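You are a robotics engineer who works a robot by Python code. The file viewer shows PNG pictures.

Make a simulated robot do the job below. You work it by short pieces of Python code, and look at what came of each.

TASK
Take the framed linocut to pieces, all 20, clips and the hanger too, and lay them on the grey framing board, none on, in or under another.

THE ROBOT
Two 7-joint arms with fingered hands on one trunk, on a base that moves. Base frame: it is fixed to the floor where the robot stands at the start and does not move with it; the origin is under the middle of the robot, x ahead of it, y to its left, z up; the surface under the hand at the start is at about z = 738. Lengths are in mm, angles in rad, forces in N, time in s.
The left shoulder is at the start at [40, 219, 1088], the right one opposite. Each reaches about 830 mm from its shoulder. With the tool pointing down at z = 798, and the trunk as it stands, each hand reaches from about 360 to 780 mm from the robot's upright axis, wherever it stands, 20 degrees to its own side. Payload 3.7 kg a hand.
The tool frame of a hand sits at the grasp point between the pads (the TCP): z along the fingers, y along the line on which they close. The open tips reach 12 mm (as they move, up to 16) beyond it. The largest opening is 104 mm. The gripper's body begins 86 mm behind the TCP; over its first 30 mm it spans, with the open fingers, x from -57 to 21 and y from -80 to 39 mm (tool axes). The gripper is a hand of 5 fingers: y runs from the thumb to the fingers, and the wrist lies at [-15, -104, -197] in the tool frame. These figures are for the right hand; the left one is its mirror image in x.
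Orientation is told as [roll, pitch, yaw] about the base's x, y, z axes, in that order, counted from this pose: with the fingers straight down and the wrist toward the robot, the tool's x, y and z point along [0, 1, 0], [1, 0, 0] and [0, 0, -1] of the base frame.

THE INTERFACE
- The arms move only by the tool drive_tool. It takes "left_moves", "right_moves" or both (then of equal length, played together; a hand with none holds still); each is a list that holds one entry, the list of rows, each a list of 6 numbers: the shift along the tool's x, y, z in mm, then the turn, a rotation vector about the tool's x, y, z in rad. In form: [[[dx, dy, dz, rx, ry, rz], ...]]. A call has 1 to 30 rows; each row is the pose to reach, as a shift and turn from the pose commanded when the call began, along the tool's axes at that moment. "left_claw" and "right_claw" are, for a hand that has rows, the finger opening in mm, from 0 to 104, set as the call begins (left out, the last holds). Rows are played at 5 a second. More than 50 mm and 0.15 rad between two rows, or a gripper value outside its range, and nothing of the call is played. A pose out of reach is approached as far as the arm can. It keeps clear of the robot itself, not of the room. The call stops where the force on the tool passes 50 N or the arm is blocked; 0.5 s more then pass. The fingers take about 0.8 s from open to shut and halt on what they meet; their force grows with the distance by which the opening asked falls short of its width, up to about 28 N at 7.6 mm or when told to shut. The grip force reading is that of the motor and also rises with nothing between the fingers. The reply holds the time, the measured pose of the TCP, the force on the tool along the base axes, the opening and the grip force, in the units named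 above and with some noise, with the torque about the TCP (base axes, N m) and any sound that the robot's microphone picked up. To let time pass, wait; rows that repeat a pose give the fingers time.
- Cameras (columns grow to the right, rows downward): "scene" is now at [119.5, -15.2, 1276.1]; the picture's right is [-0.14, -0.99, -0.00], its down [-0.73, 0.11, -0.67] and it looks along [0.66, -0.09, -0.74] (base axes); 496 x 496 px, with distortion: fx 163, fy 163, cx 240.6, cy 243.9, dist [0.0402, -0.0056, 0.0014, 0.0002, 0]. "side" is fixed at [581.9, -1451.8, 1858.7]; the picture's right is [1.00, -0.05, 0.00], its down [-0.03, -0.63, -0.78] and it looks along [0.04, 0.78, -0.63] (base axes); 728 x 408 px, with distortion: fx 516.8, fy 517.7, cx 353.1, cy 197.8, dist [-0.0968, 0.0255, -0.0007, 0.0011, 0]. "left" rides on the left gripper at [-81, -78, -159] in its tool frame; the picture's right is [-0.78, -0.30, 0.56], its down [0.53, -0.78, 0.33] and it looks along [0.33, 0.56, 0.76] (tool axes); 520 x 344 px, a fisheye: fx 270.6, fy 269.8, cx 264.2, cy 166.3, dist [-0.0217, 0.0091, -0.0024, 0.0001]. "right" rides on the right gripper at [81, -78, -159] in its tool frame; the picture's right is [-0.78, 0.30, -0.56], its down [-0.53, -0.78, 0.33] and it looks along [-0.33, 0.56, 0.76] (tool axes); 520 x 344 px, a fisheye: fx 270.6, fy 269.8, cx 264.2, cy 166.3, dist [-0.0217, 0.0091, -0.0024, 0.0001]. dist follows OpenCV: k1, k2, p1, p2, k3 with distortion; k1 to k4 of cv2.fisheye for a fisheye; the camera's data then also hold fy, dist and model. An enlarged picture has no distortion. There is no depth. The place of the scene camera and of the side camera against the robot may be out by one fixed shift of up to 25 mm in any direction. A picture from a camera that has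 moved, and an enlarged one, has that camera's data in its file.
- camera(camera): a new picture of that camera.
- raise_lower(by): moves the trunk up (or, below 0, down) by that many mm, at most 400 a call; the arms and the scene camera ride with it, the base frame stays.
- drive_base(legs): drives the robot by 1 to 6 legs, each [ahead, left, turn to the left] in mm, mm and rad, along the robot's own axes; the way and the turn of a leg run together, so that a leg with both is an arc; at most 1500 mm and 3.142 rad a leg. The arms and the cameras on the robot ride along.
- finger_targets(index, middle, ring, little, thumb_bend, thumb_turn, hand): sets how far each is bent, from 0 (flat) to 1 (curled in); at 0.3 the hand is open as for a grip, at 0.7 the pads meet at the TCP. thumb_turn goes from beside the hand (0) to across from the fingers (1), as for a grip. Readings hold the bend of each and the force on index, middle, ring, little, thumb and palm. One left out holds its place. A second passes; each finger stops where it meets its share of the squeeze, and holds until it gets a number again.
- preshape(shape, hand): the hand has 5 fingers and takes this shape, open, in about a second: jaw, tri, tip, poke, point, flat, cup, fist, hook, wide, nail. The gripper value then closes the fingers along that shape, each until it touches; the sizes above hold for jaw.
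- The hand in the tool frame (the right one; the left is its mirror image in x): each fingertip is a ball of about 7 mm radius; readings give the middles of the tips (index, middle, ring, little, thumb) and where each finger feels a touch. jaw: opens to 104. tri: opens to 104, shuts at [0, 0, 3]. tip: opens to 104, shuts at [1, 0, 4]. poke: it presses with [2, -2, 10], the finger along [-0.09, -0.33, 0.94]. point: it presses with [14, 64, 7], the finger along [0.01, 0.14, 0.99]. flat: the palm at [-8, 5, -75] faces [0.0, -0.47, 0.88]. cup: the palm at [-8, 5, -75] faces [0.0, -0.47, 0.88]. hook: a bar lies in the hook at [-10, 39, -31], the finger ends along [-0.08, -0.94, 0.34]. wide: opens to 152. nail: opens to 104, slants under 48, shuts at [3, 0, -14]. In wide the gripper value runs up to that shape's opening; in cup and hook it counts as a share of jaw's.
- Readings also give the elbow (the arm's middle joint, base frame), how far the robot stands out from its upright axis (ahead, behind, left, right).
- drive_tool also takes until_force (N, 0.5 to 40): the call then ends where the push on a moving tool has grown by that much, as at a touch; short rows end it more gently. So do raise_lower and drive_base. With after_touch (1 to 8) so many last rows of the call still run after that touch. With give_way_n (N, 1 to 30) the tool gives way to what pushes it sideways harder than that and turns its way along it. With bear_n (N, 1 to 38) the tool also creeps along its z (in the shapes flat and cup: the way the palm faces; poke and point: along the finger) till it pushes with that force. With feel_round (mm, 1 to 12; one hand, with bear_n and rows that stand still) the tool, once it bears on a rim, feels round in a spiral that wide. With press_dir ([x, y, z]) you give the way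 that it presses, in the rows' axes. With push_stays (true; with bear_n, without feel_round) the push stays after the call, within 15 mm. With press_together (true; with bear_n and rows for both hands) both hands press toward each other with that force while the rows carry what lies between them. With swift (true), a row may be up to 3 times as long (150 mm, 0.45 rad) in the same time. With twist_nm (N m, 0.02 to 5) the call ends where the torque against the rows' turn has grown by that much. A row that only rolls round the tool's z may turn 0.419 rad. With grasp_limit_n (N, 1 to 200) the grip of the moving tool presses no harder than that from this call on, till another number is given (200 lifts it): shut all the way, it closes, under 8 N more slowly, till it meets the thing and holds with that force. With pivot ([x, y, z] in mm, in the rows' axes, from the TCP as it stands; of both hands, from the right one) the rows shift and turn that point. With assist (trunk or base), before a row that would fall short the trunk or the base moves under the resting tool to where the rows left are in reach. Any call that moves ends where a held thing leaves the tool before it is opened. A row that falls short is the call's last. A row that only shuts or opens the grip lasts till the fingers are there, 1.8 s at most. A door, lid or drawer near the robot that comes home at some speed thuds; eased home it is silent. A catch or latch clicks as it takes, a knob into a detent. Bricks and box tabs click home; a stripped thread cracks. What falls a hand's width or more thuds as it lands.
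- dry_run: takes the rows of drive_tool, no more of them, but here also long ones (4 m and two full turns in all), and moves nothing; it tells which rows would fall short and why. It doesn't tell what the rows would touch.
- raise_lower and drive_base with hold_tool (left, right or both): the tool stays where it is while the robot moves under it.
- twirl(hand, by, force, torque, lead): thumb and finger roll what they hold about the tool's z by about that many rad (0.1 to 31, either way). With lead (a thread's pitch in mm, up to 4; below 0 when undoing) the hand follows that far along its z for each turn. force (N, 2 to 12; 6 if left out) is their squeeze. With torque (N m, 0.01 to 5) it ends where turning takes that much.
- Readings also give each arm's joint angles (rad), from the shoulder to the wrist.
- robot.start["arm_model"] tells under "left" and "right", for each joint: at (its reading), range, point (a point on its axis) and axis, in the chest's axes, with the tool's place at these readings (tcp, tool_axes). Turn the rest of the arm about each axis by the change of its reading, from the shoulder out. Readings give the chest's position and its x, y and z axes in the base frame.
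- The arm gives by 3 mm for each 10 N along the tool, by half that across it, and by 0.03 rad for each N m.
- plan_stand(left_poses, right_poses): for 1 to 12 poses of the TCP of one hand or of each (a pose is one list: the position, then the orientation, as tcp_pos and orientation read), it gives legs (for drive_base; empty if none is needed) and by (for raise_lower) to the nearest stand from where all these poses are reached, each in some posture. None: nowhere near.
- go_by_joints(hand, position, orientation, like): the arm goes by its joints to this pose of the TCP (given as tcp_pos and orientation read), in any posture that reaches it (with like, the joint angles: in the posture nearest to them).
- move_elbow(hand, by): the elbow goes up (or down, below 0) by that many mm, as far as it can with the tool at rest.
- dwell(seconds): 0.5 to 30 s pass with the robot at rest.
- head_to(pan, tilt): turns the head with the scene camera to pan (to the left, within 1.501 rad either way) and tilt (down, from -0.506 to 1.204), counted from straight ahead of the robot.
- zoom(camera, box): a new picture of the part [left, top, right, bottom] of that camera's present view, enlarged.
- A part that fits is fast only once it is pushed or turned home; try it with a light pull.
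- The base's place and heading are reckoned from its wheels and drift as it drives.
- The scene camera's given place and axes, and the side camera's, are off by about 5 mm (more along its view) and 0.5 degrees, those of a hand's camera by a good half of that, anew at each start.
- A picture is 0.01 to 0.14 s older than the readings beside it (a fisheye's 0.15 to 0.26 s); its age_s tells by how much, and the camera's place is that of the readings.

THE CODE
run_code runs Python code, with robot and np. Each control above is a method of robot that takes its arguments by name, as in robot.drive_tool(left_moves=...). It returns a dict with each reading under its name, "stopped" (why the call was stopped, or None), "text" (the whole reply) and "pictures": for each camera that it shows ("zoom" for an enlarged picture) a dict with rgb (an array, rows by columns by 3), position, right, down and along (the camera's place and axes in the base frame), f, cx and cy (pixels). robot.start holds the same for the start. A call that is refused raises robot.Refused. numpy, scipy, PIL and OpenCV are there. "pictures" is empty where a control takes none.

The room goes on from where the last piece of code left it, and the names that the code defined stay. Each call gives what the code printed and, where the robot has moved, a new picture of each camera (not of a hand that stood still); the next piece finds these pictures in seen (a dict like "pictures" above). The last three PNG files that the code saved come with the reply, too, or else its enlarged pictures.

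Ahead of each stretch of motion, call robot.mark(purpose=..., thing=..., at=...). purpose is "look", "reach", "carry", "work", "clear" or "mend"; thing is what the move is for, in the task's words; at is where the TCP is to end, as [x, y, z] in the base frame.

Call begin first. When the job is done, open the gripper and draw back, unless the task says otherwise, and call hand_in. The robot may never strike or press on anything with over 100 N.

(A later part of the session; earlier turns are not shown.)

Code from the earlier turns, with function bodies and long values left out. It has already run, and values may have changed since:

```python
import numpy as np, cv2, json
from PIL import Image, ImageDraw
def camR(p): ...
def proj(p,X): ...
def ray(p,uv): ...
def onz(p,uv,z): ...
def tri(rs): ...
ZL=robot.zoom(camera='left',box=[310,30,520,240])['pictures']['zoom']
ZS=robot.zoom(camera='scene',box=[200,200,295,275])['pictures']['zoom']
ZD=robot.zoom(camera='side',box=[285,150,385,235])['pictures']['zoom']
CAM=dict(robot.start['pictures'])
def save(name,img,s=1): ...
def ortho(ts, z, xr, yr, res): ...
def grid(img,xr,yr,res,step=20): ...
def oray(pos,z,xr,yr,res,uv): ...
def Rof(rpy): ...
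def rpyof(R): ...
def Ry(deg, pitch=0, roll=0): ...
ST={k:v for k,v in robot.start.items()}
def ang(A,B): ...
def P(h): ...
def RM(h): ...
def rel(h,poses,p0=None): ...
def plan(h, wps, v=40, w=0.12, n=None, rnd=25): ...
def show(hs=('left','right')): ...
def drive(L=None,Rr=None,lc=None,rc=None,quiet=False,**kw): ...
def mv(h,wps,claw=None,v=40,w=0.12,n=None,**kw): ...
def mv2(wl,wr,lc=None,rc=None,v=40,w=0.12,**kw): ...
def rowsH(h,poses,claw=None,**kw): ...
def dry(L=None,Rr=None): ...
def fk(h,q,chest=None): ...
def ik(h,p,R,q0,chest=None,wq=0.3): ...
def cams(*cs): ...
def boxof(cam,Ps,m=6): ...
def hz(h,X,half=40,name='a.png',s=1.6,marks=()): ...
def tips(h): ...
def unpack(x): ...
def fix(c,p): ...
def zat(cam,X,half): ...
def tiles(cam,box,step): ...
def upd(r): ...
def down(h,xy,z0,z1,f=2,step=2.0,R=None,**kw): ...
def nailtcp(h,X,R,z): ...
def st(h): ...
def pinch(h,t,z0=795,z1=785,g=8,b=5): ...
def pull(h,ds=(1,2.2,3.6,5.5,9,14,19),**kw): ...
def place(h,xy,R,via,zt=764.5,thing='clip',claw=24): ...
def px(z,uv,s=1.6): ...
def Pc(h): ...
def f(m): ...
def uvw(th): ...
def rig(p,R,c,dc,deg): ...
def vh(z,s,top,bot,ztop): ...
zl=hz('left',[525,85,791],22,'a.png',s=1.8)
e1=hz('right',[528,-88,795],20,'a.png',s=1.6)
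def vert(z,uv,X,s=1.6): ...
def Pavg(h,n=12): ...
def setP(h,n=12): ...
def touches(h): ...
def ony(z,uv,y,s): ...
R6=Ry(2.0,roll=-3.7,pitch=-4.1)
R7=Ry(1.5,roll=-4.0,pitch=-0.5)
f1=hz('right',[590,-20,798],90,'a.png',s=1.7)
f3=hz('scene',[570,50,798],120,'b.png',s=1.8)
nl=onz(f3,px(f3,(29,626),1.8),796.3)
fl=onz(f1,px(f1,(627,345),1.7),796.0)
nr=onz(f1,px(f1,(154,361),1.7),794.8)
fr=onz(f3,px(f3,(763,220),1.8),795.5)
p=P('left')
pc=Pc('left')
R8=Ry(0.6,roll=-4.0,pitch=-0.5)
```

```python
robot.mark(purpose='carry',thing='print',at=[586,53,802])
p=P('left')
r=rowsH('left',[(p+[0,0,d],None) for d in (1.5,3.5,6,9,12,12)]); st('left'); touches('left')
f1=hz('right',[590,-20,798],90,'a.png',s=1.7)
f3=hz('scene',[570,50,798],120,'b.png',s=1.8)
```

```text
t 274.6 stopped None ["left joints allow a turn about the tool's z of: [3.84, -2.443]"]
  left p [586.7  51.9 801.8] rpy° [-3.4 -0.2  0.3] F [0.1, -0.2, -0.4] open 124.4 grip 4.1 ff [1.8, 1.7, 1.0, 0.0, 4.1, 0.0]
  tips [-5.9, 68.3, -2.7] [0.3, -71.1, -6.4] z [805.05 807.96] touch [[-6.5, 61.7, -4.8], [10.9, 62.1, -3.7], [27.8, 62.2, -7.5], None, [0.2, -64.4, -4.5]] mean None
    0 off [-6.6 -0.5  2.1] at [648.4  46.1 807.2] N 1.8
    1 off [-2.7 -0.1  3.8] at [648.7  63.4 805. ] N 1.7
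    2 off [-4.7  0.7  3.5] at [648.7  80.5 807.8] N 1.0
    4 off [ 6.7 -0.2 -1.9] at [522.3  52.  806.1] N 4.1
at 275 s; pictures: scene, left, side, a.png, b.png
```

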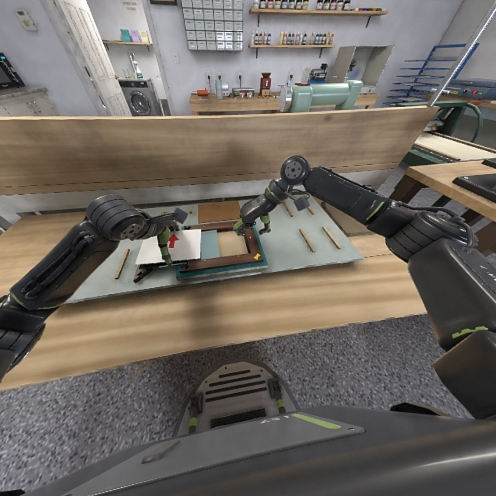

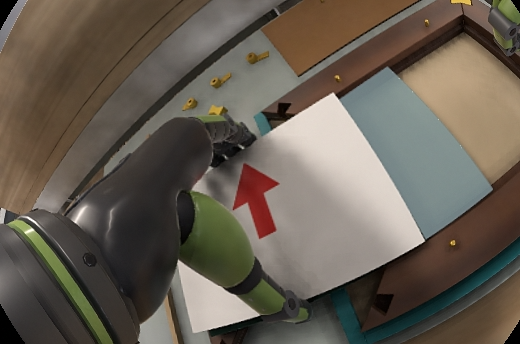

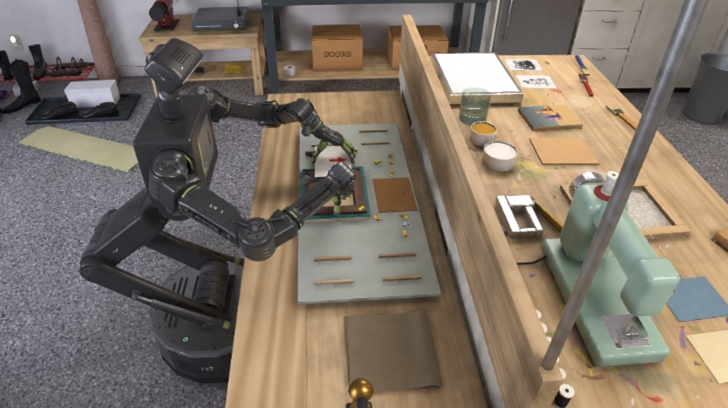

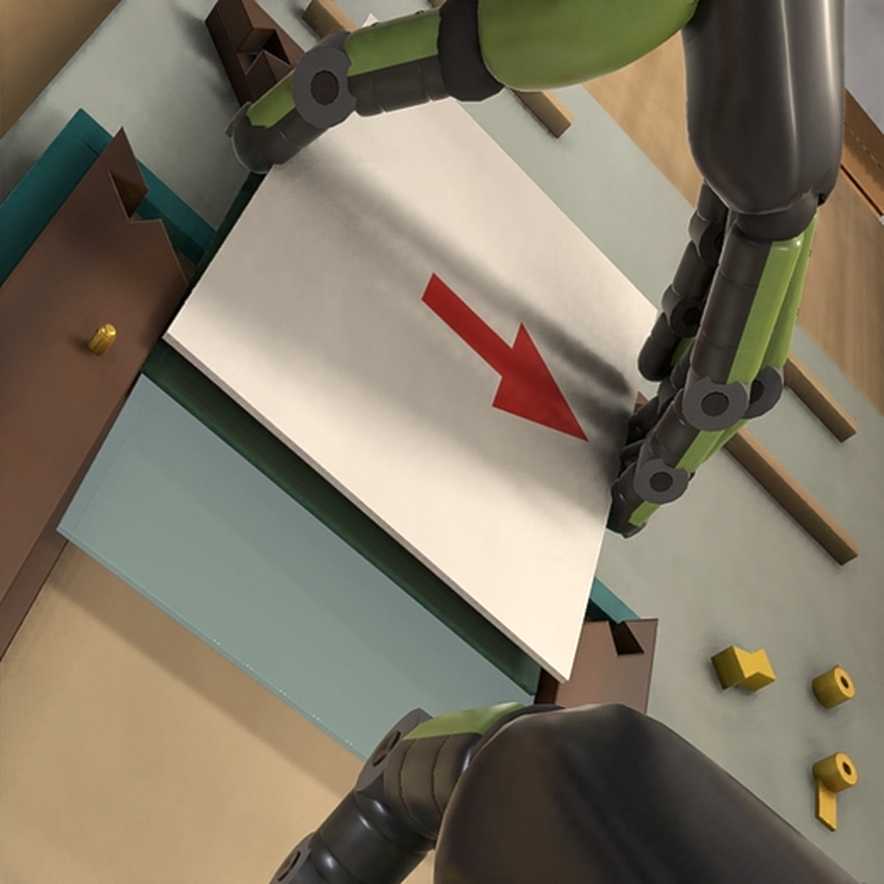

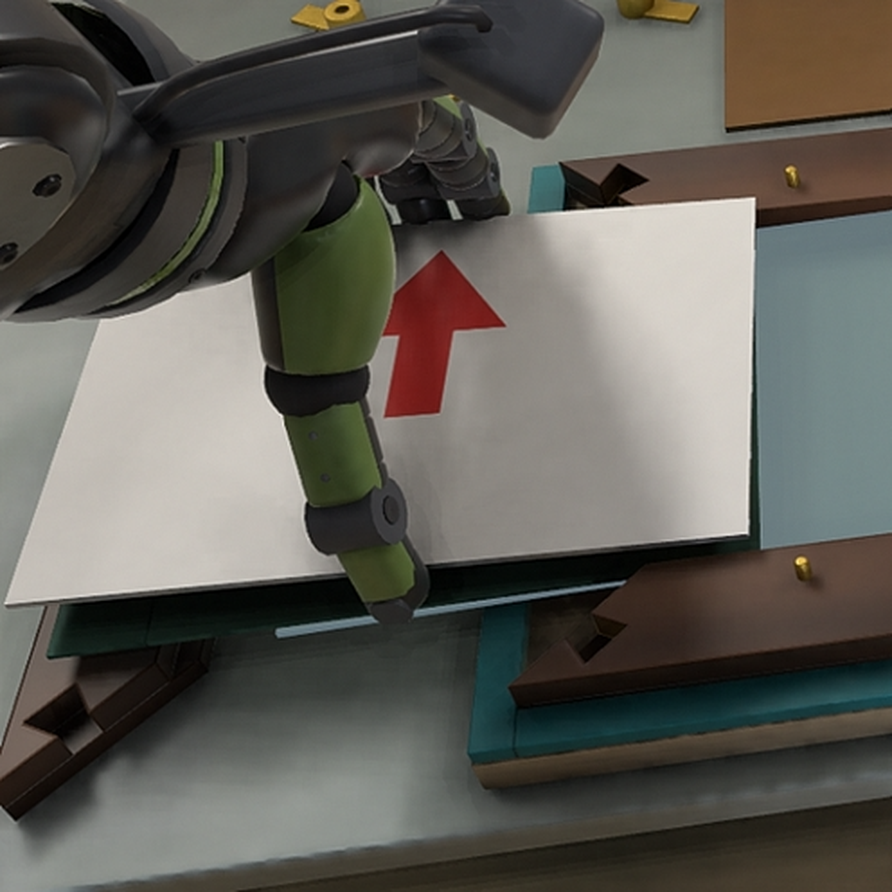

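```python
p=P('left'); R9=Ry(1.3,roll=-4.0,pitch=-0.5)
wp=[(p+[14,18,6],None),([725,228,804],R9),([748.5,253.5,790],R9),([748.5,253.5,783],R9)]
pl=plan('left',wp,v=26)
print(len(pl)); d=dry(L=pl); print(d)
```

```text
12
every row is in reach
left fingertips at the last pose, as now bent (base frame): [[816.0, 249.0, 788.0], [813.0, 266.0, 784.0], [815.0, 283.0, 787.0], [805.0, 299.0, 802.0], [677.0, 252.0, 790.0]]
at 275 s; pictures: scene, side
```

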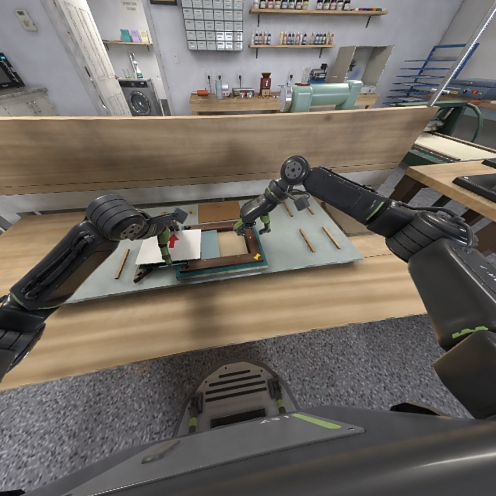

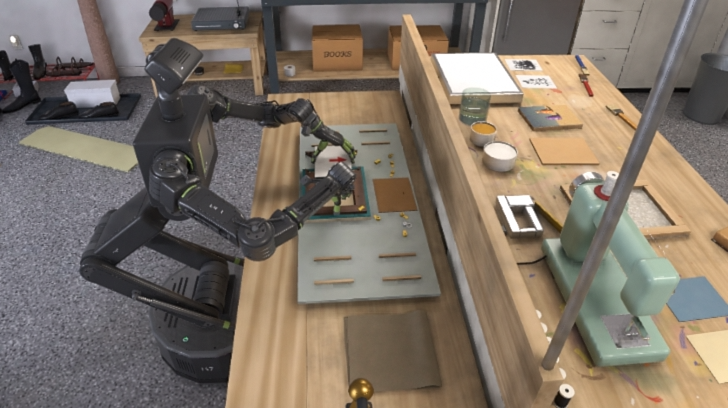

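```python
robot.mark(purpose='carry',thing='print',at=[748.5,253.5,778])
r=drive(L=pl); touches('left')
if not r['stopped'] and ST['left_opening']>120:
    r=down('left',[748.5,253.5],781,775,f=1.5,step=1.5); touches('left')
f3=hz('scene',[740,250,780],130,'b.png',s=1.8)
f1=hz('scene',[585,40,790],120,'a.png',s=1.8)
cams('left'); Image.fromarray(CAM['left']['rgb']).resize((1040,688),Image.LANCZOS).save('c.png')
```

```text
t 277.4 stopped stopped in row 12 (left hand): the held thing left the tool; the commanded pose is now the measured one ["left joints allow a turn about the tool's z of: [0.873, -1.571]", 'stopped in row 12 (left hand): the held thing left the tool; the commanded pose is now the measured one']
  left p [746.8 250.5 789. ] rpy° [-3.9 -0.1  0.6] F [-0.1, 0.1, -0.2] open 119.2 grip 3.9 ff [0.0, 0.0, 0.1, 0.0, 0.0, 0.1]
at 277 s; pictures: scene, left, side, b.png, a.png, c.png
```

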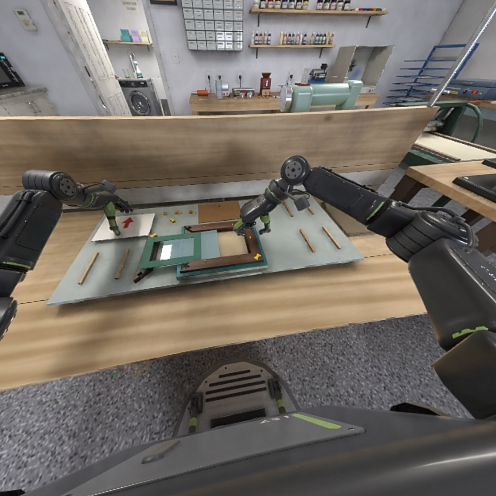

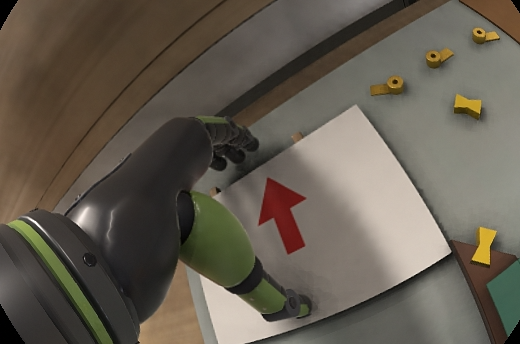

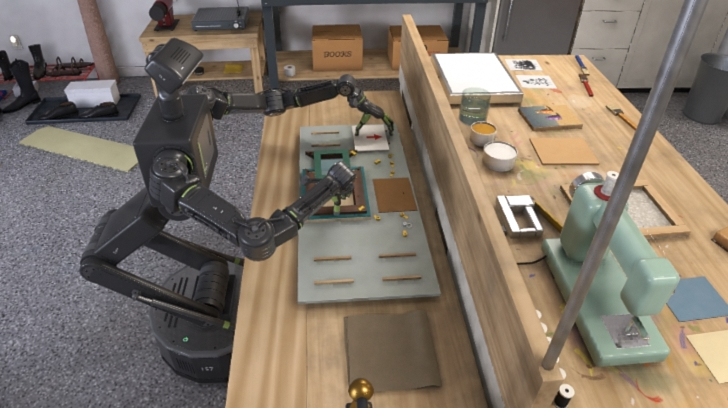

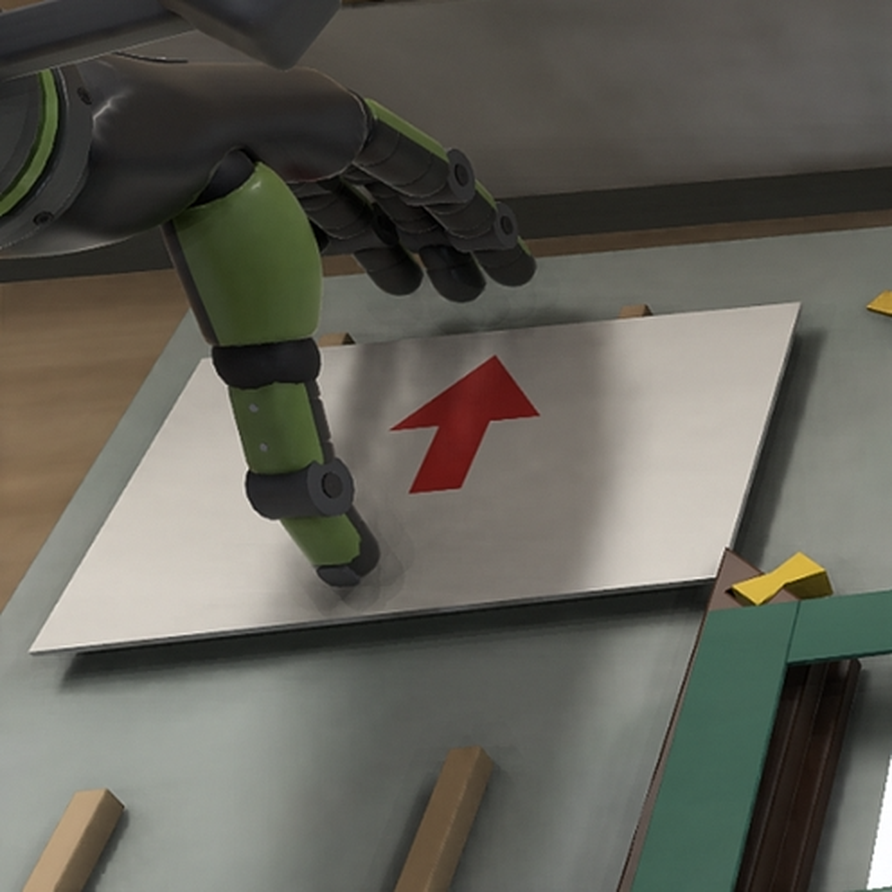

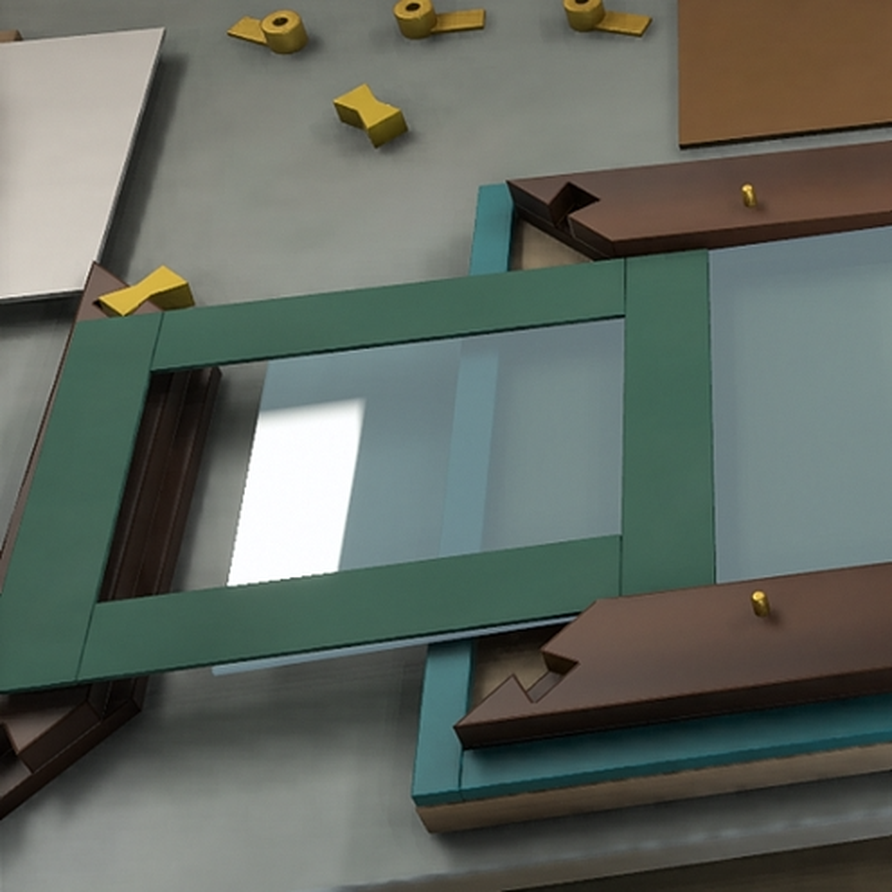

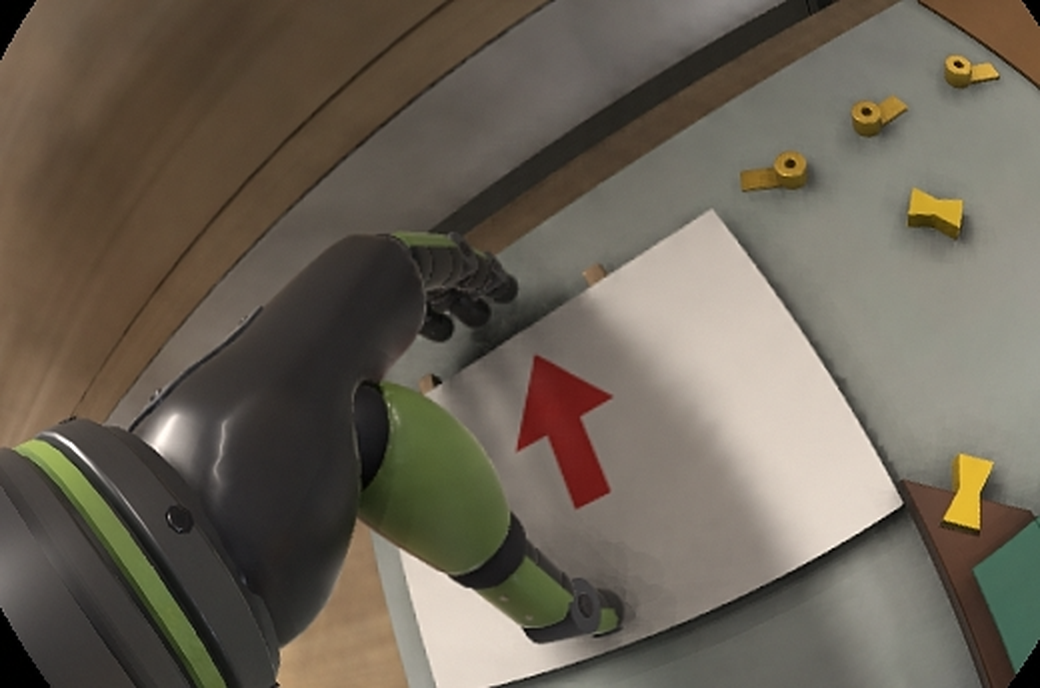

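```python
g0=hz('left',[673,157,781],18,'a.png',s=1.6)
g1=hz('scene',[525,135,793],25,'b.png',s=1.6)
g2=hz('right',[528,-33,793],18,'c.png',s=1.6)
```

```text
at 277 s; pictures: a.png, b.png, c.png
```

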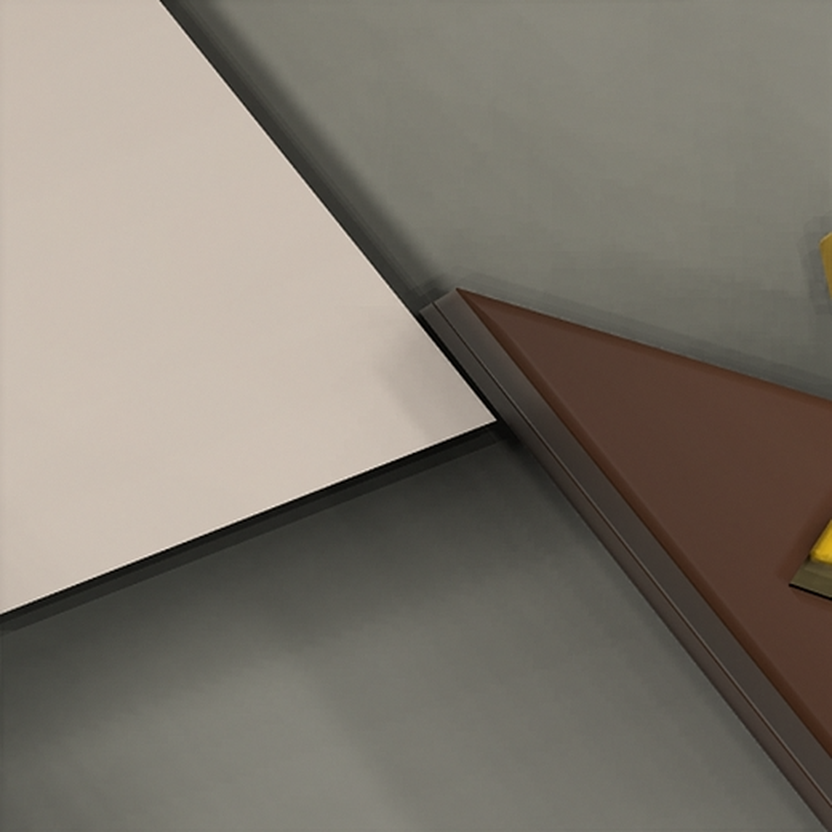

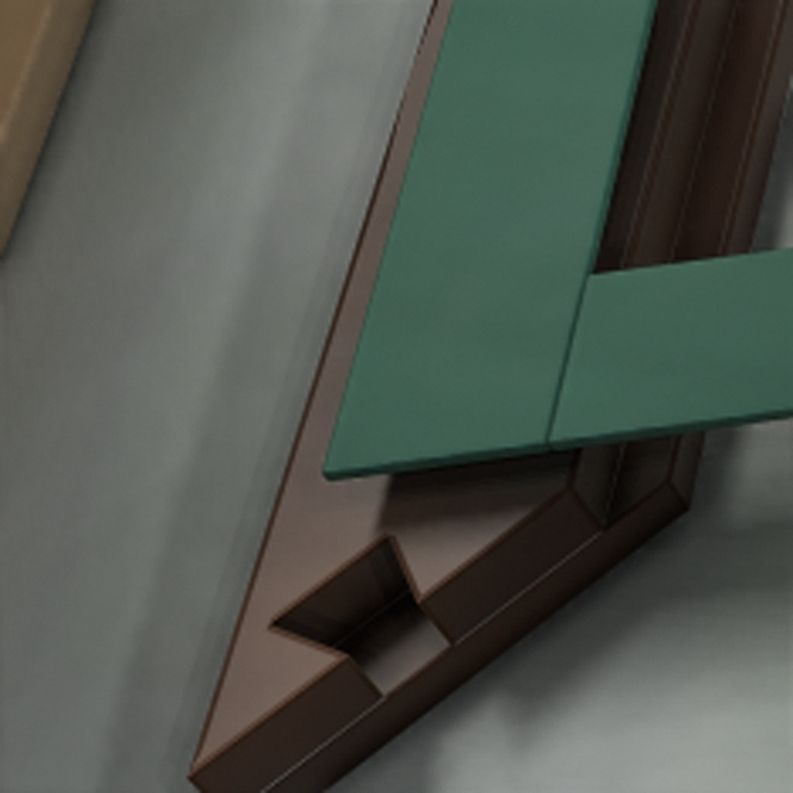

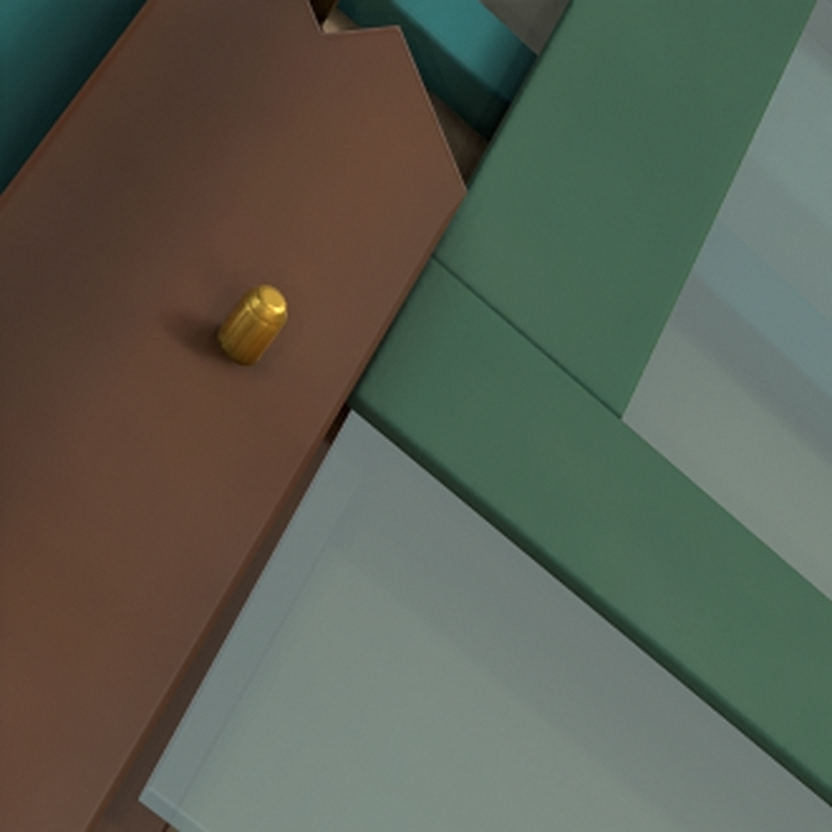

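```python
g0=hz('scene',[722,-25,774],14,'a.png',s=1.6)
try: g1=hz('right',[725,-190,774],18,'b.png',s=1.6)
except Exception as e: print(e)
g2=hz('scene',[780,-260,776],70,'c.png',s=1.8)
```

```text
at 277 s; pictures: a.png, b.png, c.png
```

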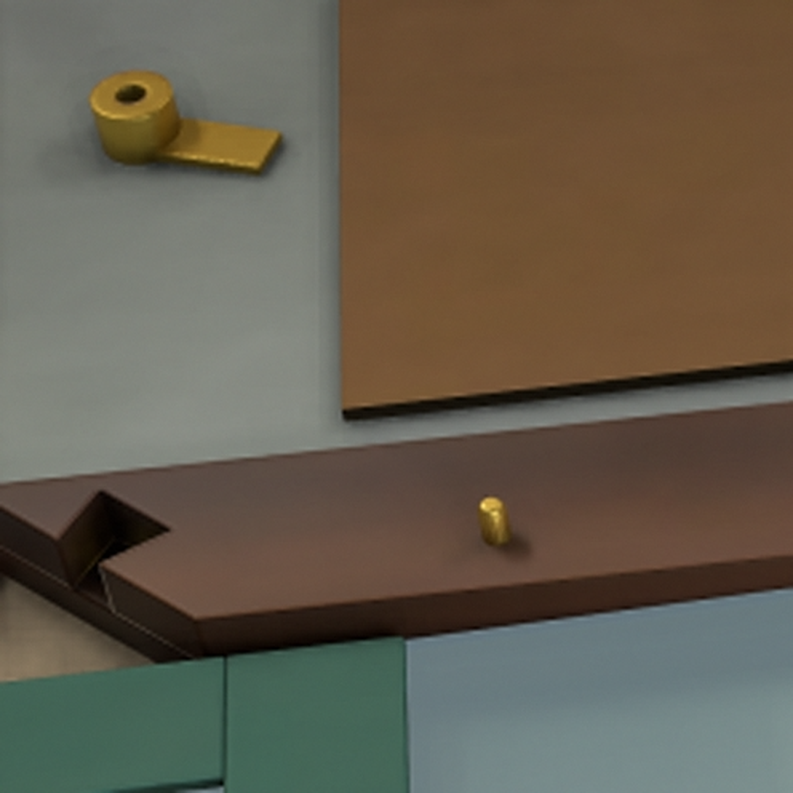

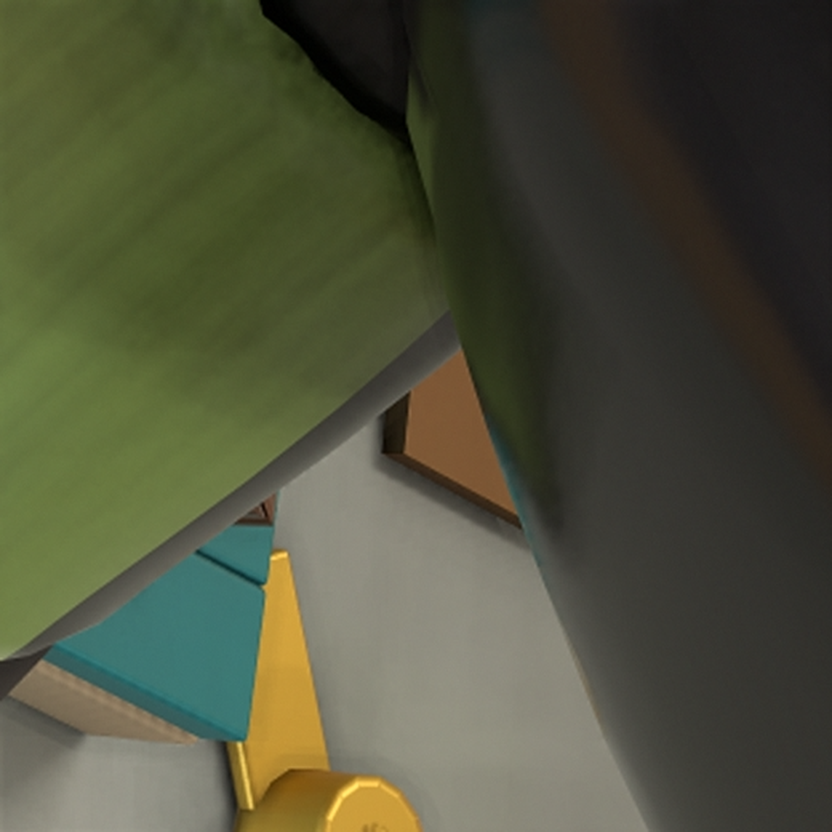

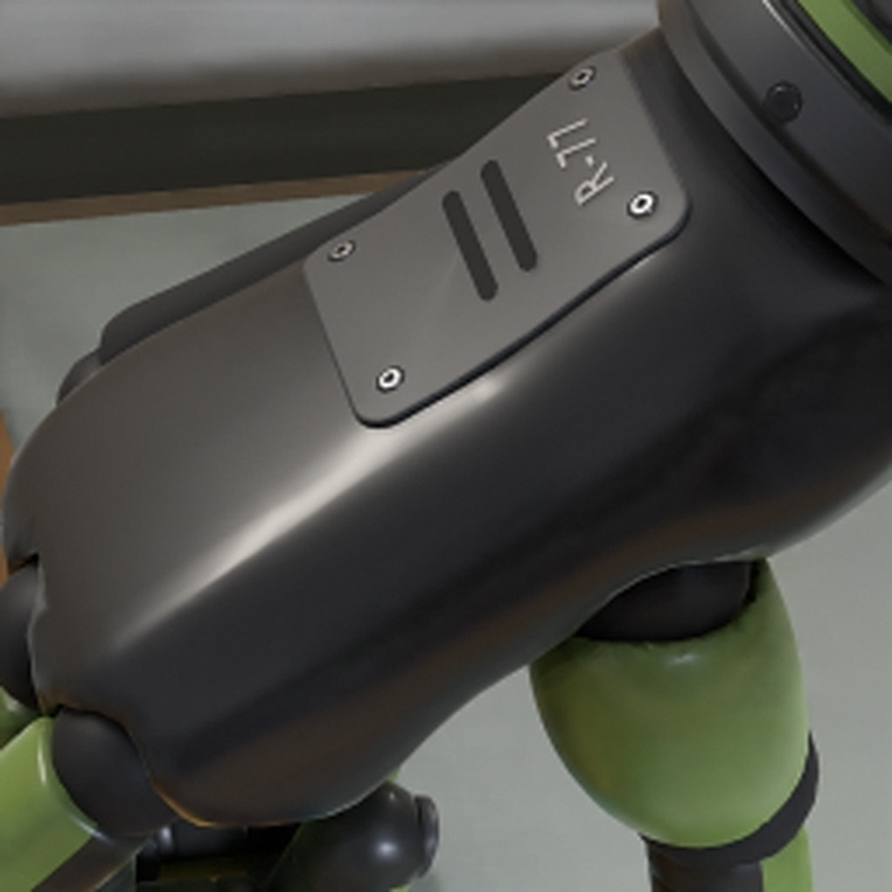

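```python
c=[(k,v['rgb'].shape,np.round(v['position']).tolist(),round(v['f'])) for k,v in list(globals().items()) if isinstance(v,dict) and 'rgb' in v]
for x in c: print(x)
import os,glob
print([(f,os.path.getsize(f)) for f in sorted(glob.glob('*.png'),key=os.path.getmtime)])
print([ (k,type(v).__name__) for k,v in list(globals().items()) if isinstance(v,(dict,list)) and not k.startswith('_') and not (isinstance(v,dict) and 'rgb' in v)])
print(robot.start['text'][:3000])
```

```text
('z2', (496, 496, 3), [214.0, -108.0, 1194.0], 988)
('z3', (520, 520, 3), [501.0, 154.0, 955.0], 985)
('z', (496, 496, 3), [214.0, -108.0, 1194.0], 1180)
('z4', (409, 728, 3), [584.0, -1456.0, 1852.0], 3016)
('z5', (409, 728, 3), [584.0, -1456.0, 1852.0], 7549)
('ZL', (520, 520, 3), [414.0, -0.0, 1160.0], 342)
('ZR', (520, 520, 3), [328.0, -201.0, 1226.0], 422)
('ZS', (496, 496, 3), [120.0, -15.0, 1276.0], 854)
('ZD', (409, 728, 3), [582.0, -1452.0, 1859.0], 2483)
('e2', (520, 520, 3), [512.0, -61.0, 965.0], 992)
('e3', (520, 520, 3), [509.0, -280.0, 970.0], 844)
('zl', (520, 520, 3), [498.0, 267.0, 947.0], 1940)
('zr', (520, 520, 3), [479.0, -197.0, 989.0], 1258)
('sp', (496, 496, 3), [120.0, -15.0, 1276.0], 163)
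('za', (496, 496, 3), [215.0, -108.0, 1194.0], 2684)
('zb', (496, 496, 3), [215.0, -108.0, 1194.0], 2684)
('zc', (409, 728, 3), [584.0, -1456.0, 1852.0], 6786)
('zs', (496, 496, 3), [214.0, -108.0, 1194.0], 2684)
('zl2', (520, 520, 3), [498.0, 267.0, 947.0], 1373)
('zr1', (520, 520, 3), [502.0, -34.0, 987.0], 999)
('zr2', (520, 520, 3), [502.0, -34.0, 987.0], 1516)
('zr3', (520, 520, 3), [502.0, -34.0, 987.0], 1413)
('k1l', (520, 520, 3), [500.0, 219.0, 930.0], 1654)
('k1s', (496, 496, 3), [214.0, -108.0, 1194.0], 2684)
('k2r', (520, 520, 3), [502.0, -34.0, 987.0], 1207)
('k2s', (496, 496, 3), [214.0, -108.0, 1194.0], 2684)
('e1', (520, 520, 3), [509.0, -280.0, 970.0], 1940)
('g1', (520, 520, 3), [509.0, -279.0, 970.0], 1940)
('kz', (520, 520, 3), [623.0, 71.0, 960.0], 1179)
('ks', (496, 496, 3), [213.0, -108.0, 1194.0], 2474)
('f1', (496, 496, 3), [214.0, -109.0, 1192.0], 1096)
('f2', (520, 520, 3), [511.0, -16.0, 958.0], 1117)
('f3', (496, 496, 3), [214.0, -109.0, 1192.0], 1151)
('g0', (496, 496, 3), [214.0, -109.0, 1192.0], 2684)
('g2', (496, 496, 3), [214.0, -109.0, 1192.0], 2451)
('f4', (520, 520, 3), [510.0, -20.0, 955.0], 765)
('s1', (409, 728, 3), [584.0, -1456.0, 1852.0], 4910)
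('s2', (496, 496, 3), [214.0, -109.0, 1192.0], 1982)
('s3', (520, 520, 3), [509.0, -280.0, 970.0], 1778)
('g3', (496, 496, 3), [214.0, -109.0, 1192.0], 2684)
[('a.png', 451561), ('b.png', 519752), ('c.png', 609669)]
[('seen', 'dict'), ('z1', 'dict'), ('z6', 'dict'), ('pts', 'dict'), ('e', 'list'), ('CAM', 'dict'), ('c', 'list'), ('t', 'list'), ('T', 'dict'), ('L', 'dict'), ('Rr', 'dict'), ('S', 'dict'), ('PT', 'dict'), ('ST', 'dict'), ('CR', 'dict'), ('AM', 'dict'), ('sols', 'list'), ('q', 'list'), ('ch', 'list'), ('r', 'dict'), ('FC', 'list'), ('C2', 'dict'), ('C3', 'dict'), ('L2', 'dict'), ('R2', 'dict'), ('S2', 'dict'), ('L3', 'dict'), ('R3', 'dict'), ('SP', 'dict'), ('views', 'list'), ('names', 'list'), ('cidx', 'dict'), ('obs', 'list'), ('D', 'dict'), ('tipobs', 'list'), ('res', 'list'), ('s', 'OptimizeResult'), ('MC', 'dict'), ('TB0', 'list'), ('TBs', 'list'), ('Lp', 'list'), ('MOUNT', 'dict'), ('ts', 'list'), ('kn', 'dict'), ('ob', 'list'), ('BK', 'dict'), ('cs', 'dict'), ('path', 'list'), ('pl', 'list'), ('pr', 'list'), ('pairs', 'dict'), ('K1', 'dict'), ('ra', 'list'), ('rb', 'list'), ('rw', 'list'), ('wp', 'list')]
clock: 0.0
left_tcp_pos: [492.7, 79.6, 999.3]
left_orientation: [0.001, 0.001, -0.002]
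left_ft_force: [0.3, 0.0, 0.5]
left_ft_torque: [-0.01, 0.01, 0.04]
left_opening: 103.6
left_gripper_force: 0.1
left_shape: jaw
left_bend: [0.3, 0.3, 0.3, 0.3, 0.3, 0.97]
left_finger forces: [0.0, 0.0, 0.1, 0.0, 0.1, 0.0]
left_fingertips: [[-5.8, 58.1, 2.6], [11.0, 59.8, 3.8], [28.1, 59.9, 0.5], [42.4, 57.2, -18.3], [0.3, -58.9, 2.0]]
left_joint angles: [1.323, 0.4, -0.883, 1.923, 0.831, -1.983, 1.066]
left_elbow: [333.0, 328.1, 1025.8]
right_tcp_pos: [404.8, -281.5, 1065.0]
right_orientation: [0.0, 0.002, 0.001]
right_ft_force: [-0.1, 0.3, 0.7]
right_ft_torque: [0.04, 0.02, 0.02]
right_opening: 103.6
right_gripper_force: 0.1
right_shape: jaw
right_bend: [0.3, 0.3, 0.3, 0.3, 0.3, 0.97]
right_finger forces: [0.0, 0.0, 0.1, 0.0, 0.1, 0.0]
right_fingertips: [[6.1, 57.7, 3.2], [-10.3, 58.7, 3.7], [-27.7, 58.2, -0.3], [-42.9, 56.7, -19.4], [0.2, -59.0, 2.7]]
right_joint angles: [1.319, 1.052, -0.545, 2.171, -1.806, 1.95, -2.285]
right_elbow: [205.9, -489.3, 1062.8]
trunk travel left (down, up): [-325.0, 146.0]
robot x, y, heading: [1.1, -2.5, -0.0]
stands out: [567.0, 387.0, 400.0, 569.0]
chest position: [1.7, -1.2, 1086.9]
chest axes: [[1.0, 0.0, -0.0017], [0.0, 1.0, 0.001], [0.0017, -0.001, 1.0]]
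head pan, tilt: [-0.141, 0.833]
at 277 s; pictures: none, as the robot has not moved
```

```python
Image.fromarray(ZS['rgb']).resize((1100,1100),Image.LANCZOS).save('a.png')
Image.fromarray(ZL['rgb']).resize((1100,1100),Image.LANCZOS).save('b.png')
Image.fromarray(ZD['rgb']).resize((1456,818),Image.LANCZOS).save('c.png')
```

```text
at 277 s; pictures: a.png, b.png, c.png
```

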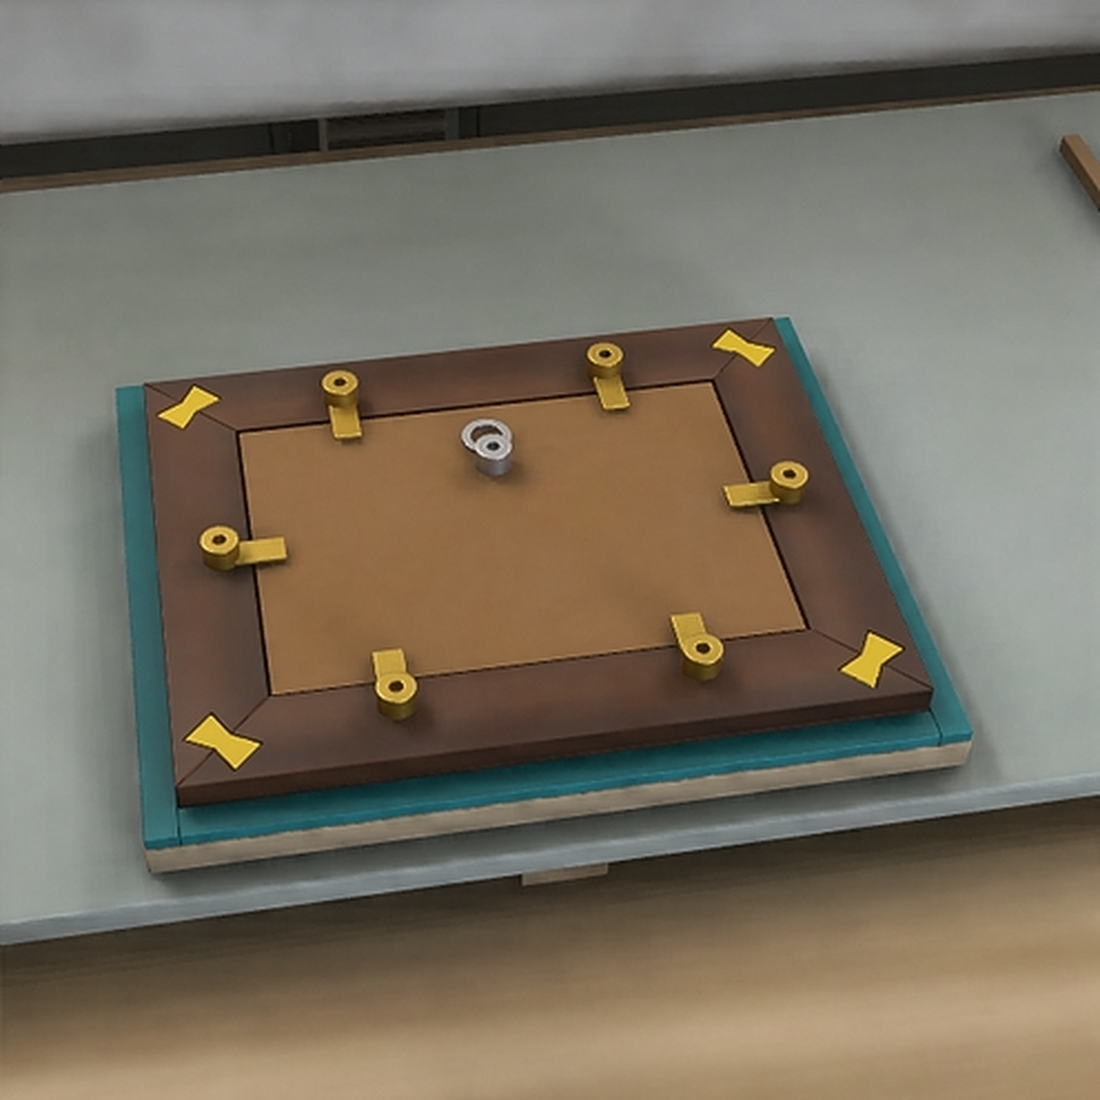

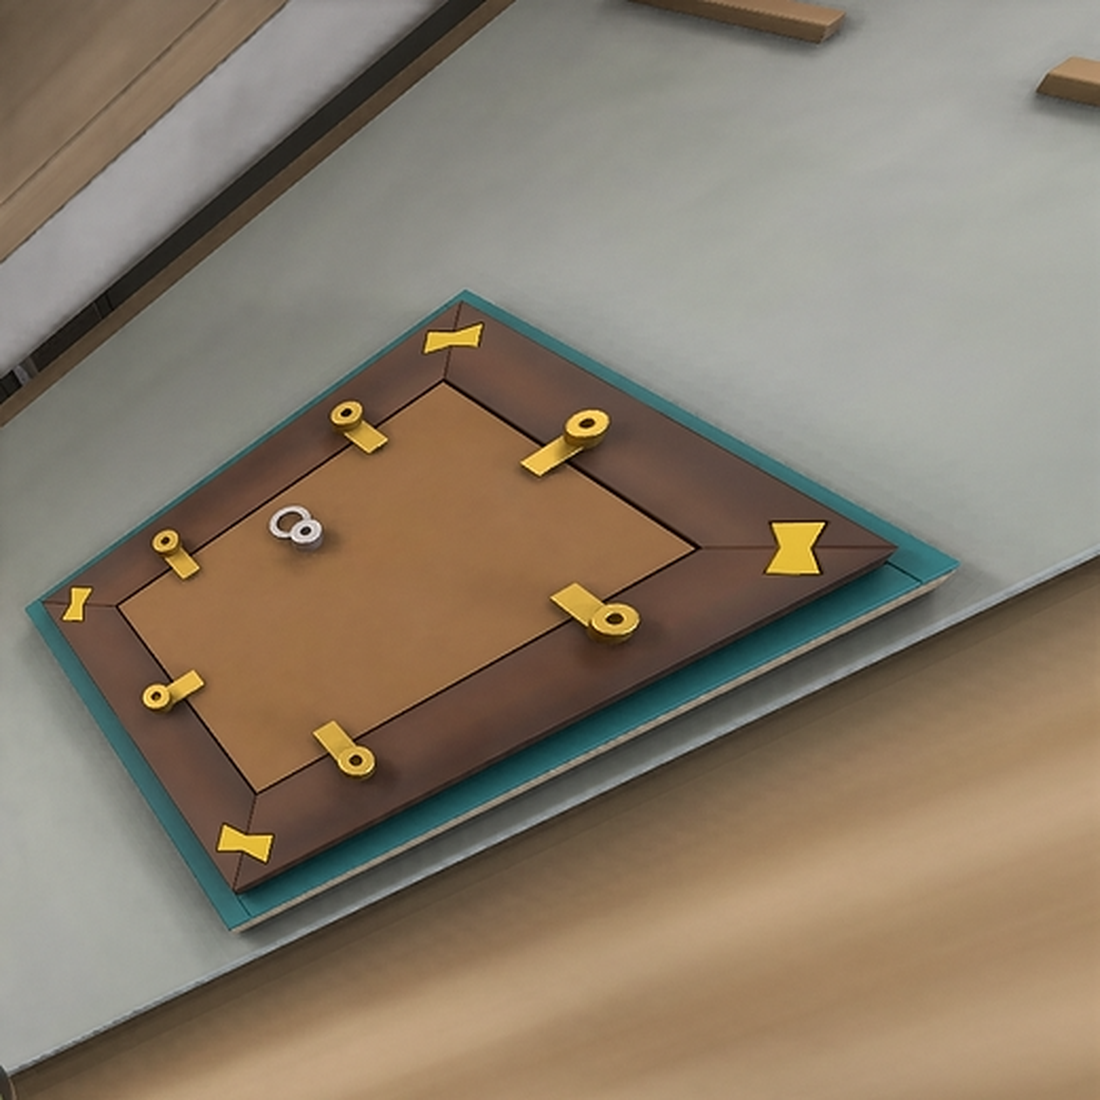

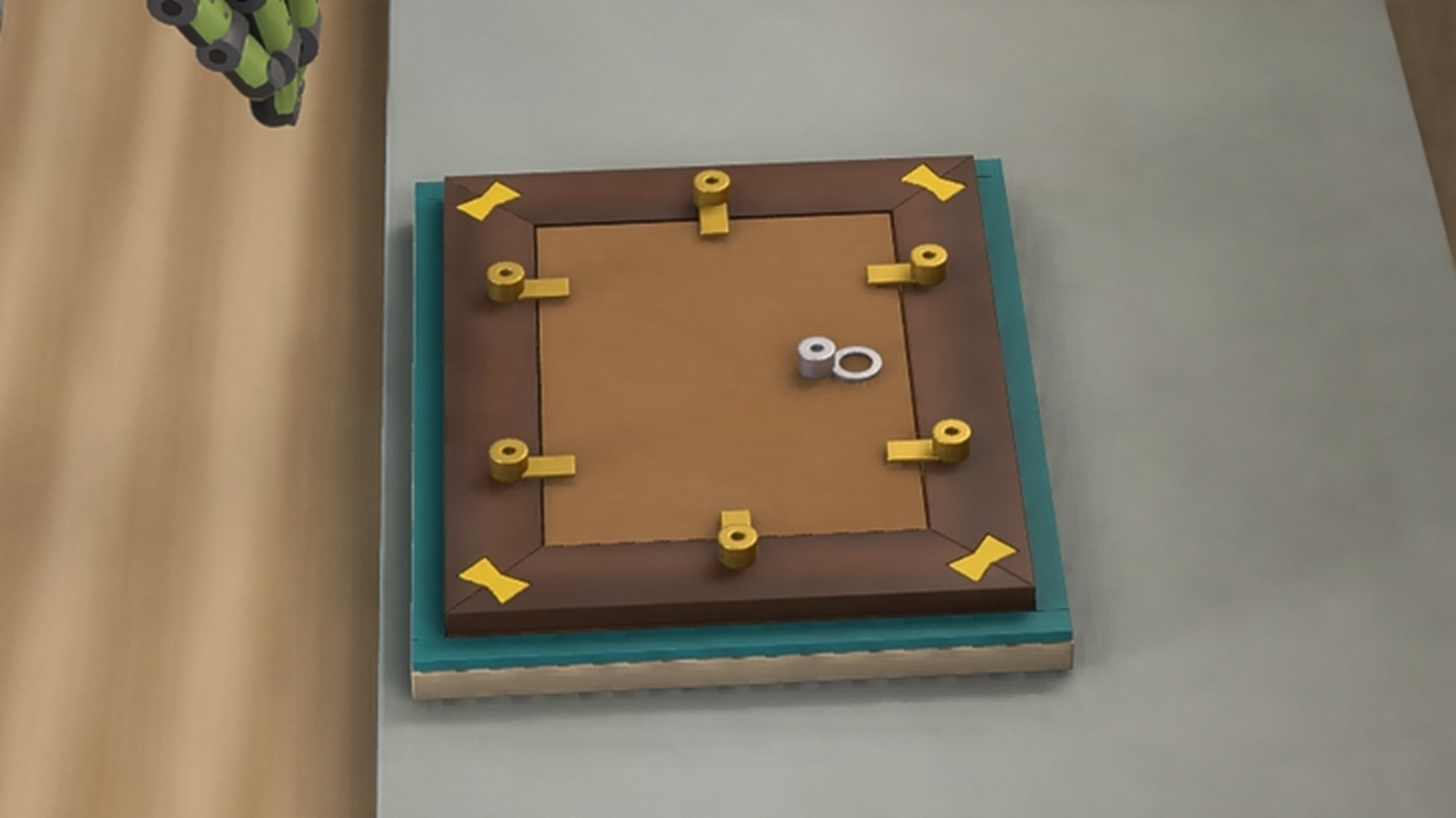

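```python
def crop(z,X,half,name,s=5):
    u,v=proj(z,X)[0]; im=Image.fromarray(z['rgb']).crop((int(u-half),int(v-half),int(u+half),int(v+half))); im=im.resize((im.width*s,im.height*s),Image.BICUBIC); return im
cams('right','left','scene')
za=zat('right',[528,-88,792],10); zb=zat('right',[560,-34,793],10); zc=zat('left',[671,200,780],10); zd=zat('scene',[672,330,780],10)
W=Image.new('RGB',(1600,800))
W.paste(crop(za,[525,-88,791],80,'',5),(0,0)); W.paste(crop(zb,[560,-34,793],80,'',5),(800,0)); W.save('a.png')
W=Image.new('RGB',(1600,800))
W.paste(crop(zc,[671,200,780],80,'',5),(0,0)); W.paste(crop(zd,[672,330,780],80,'',5),(800,0)); W.save('b.png')
W=Image.new('RGB',(1600,800))
W.paste(crop(e1,[540,-89.5,794],80,'',5),(0,0)); W.paste(crop(zl,[522,89,791],80,'',5),(800,0)); W.save('c.png')
```

```text
at 277 s; pictures: a.png, b.png, c.png
```

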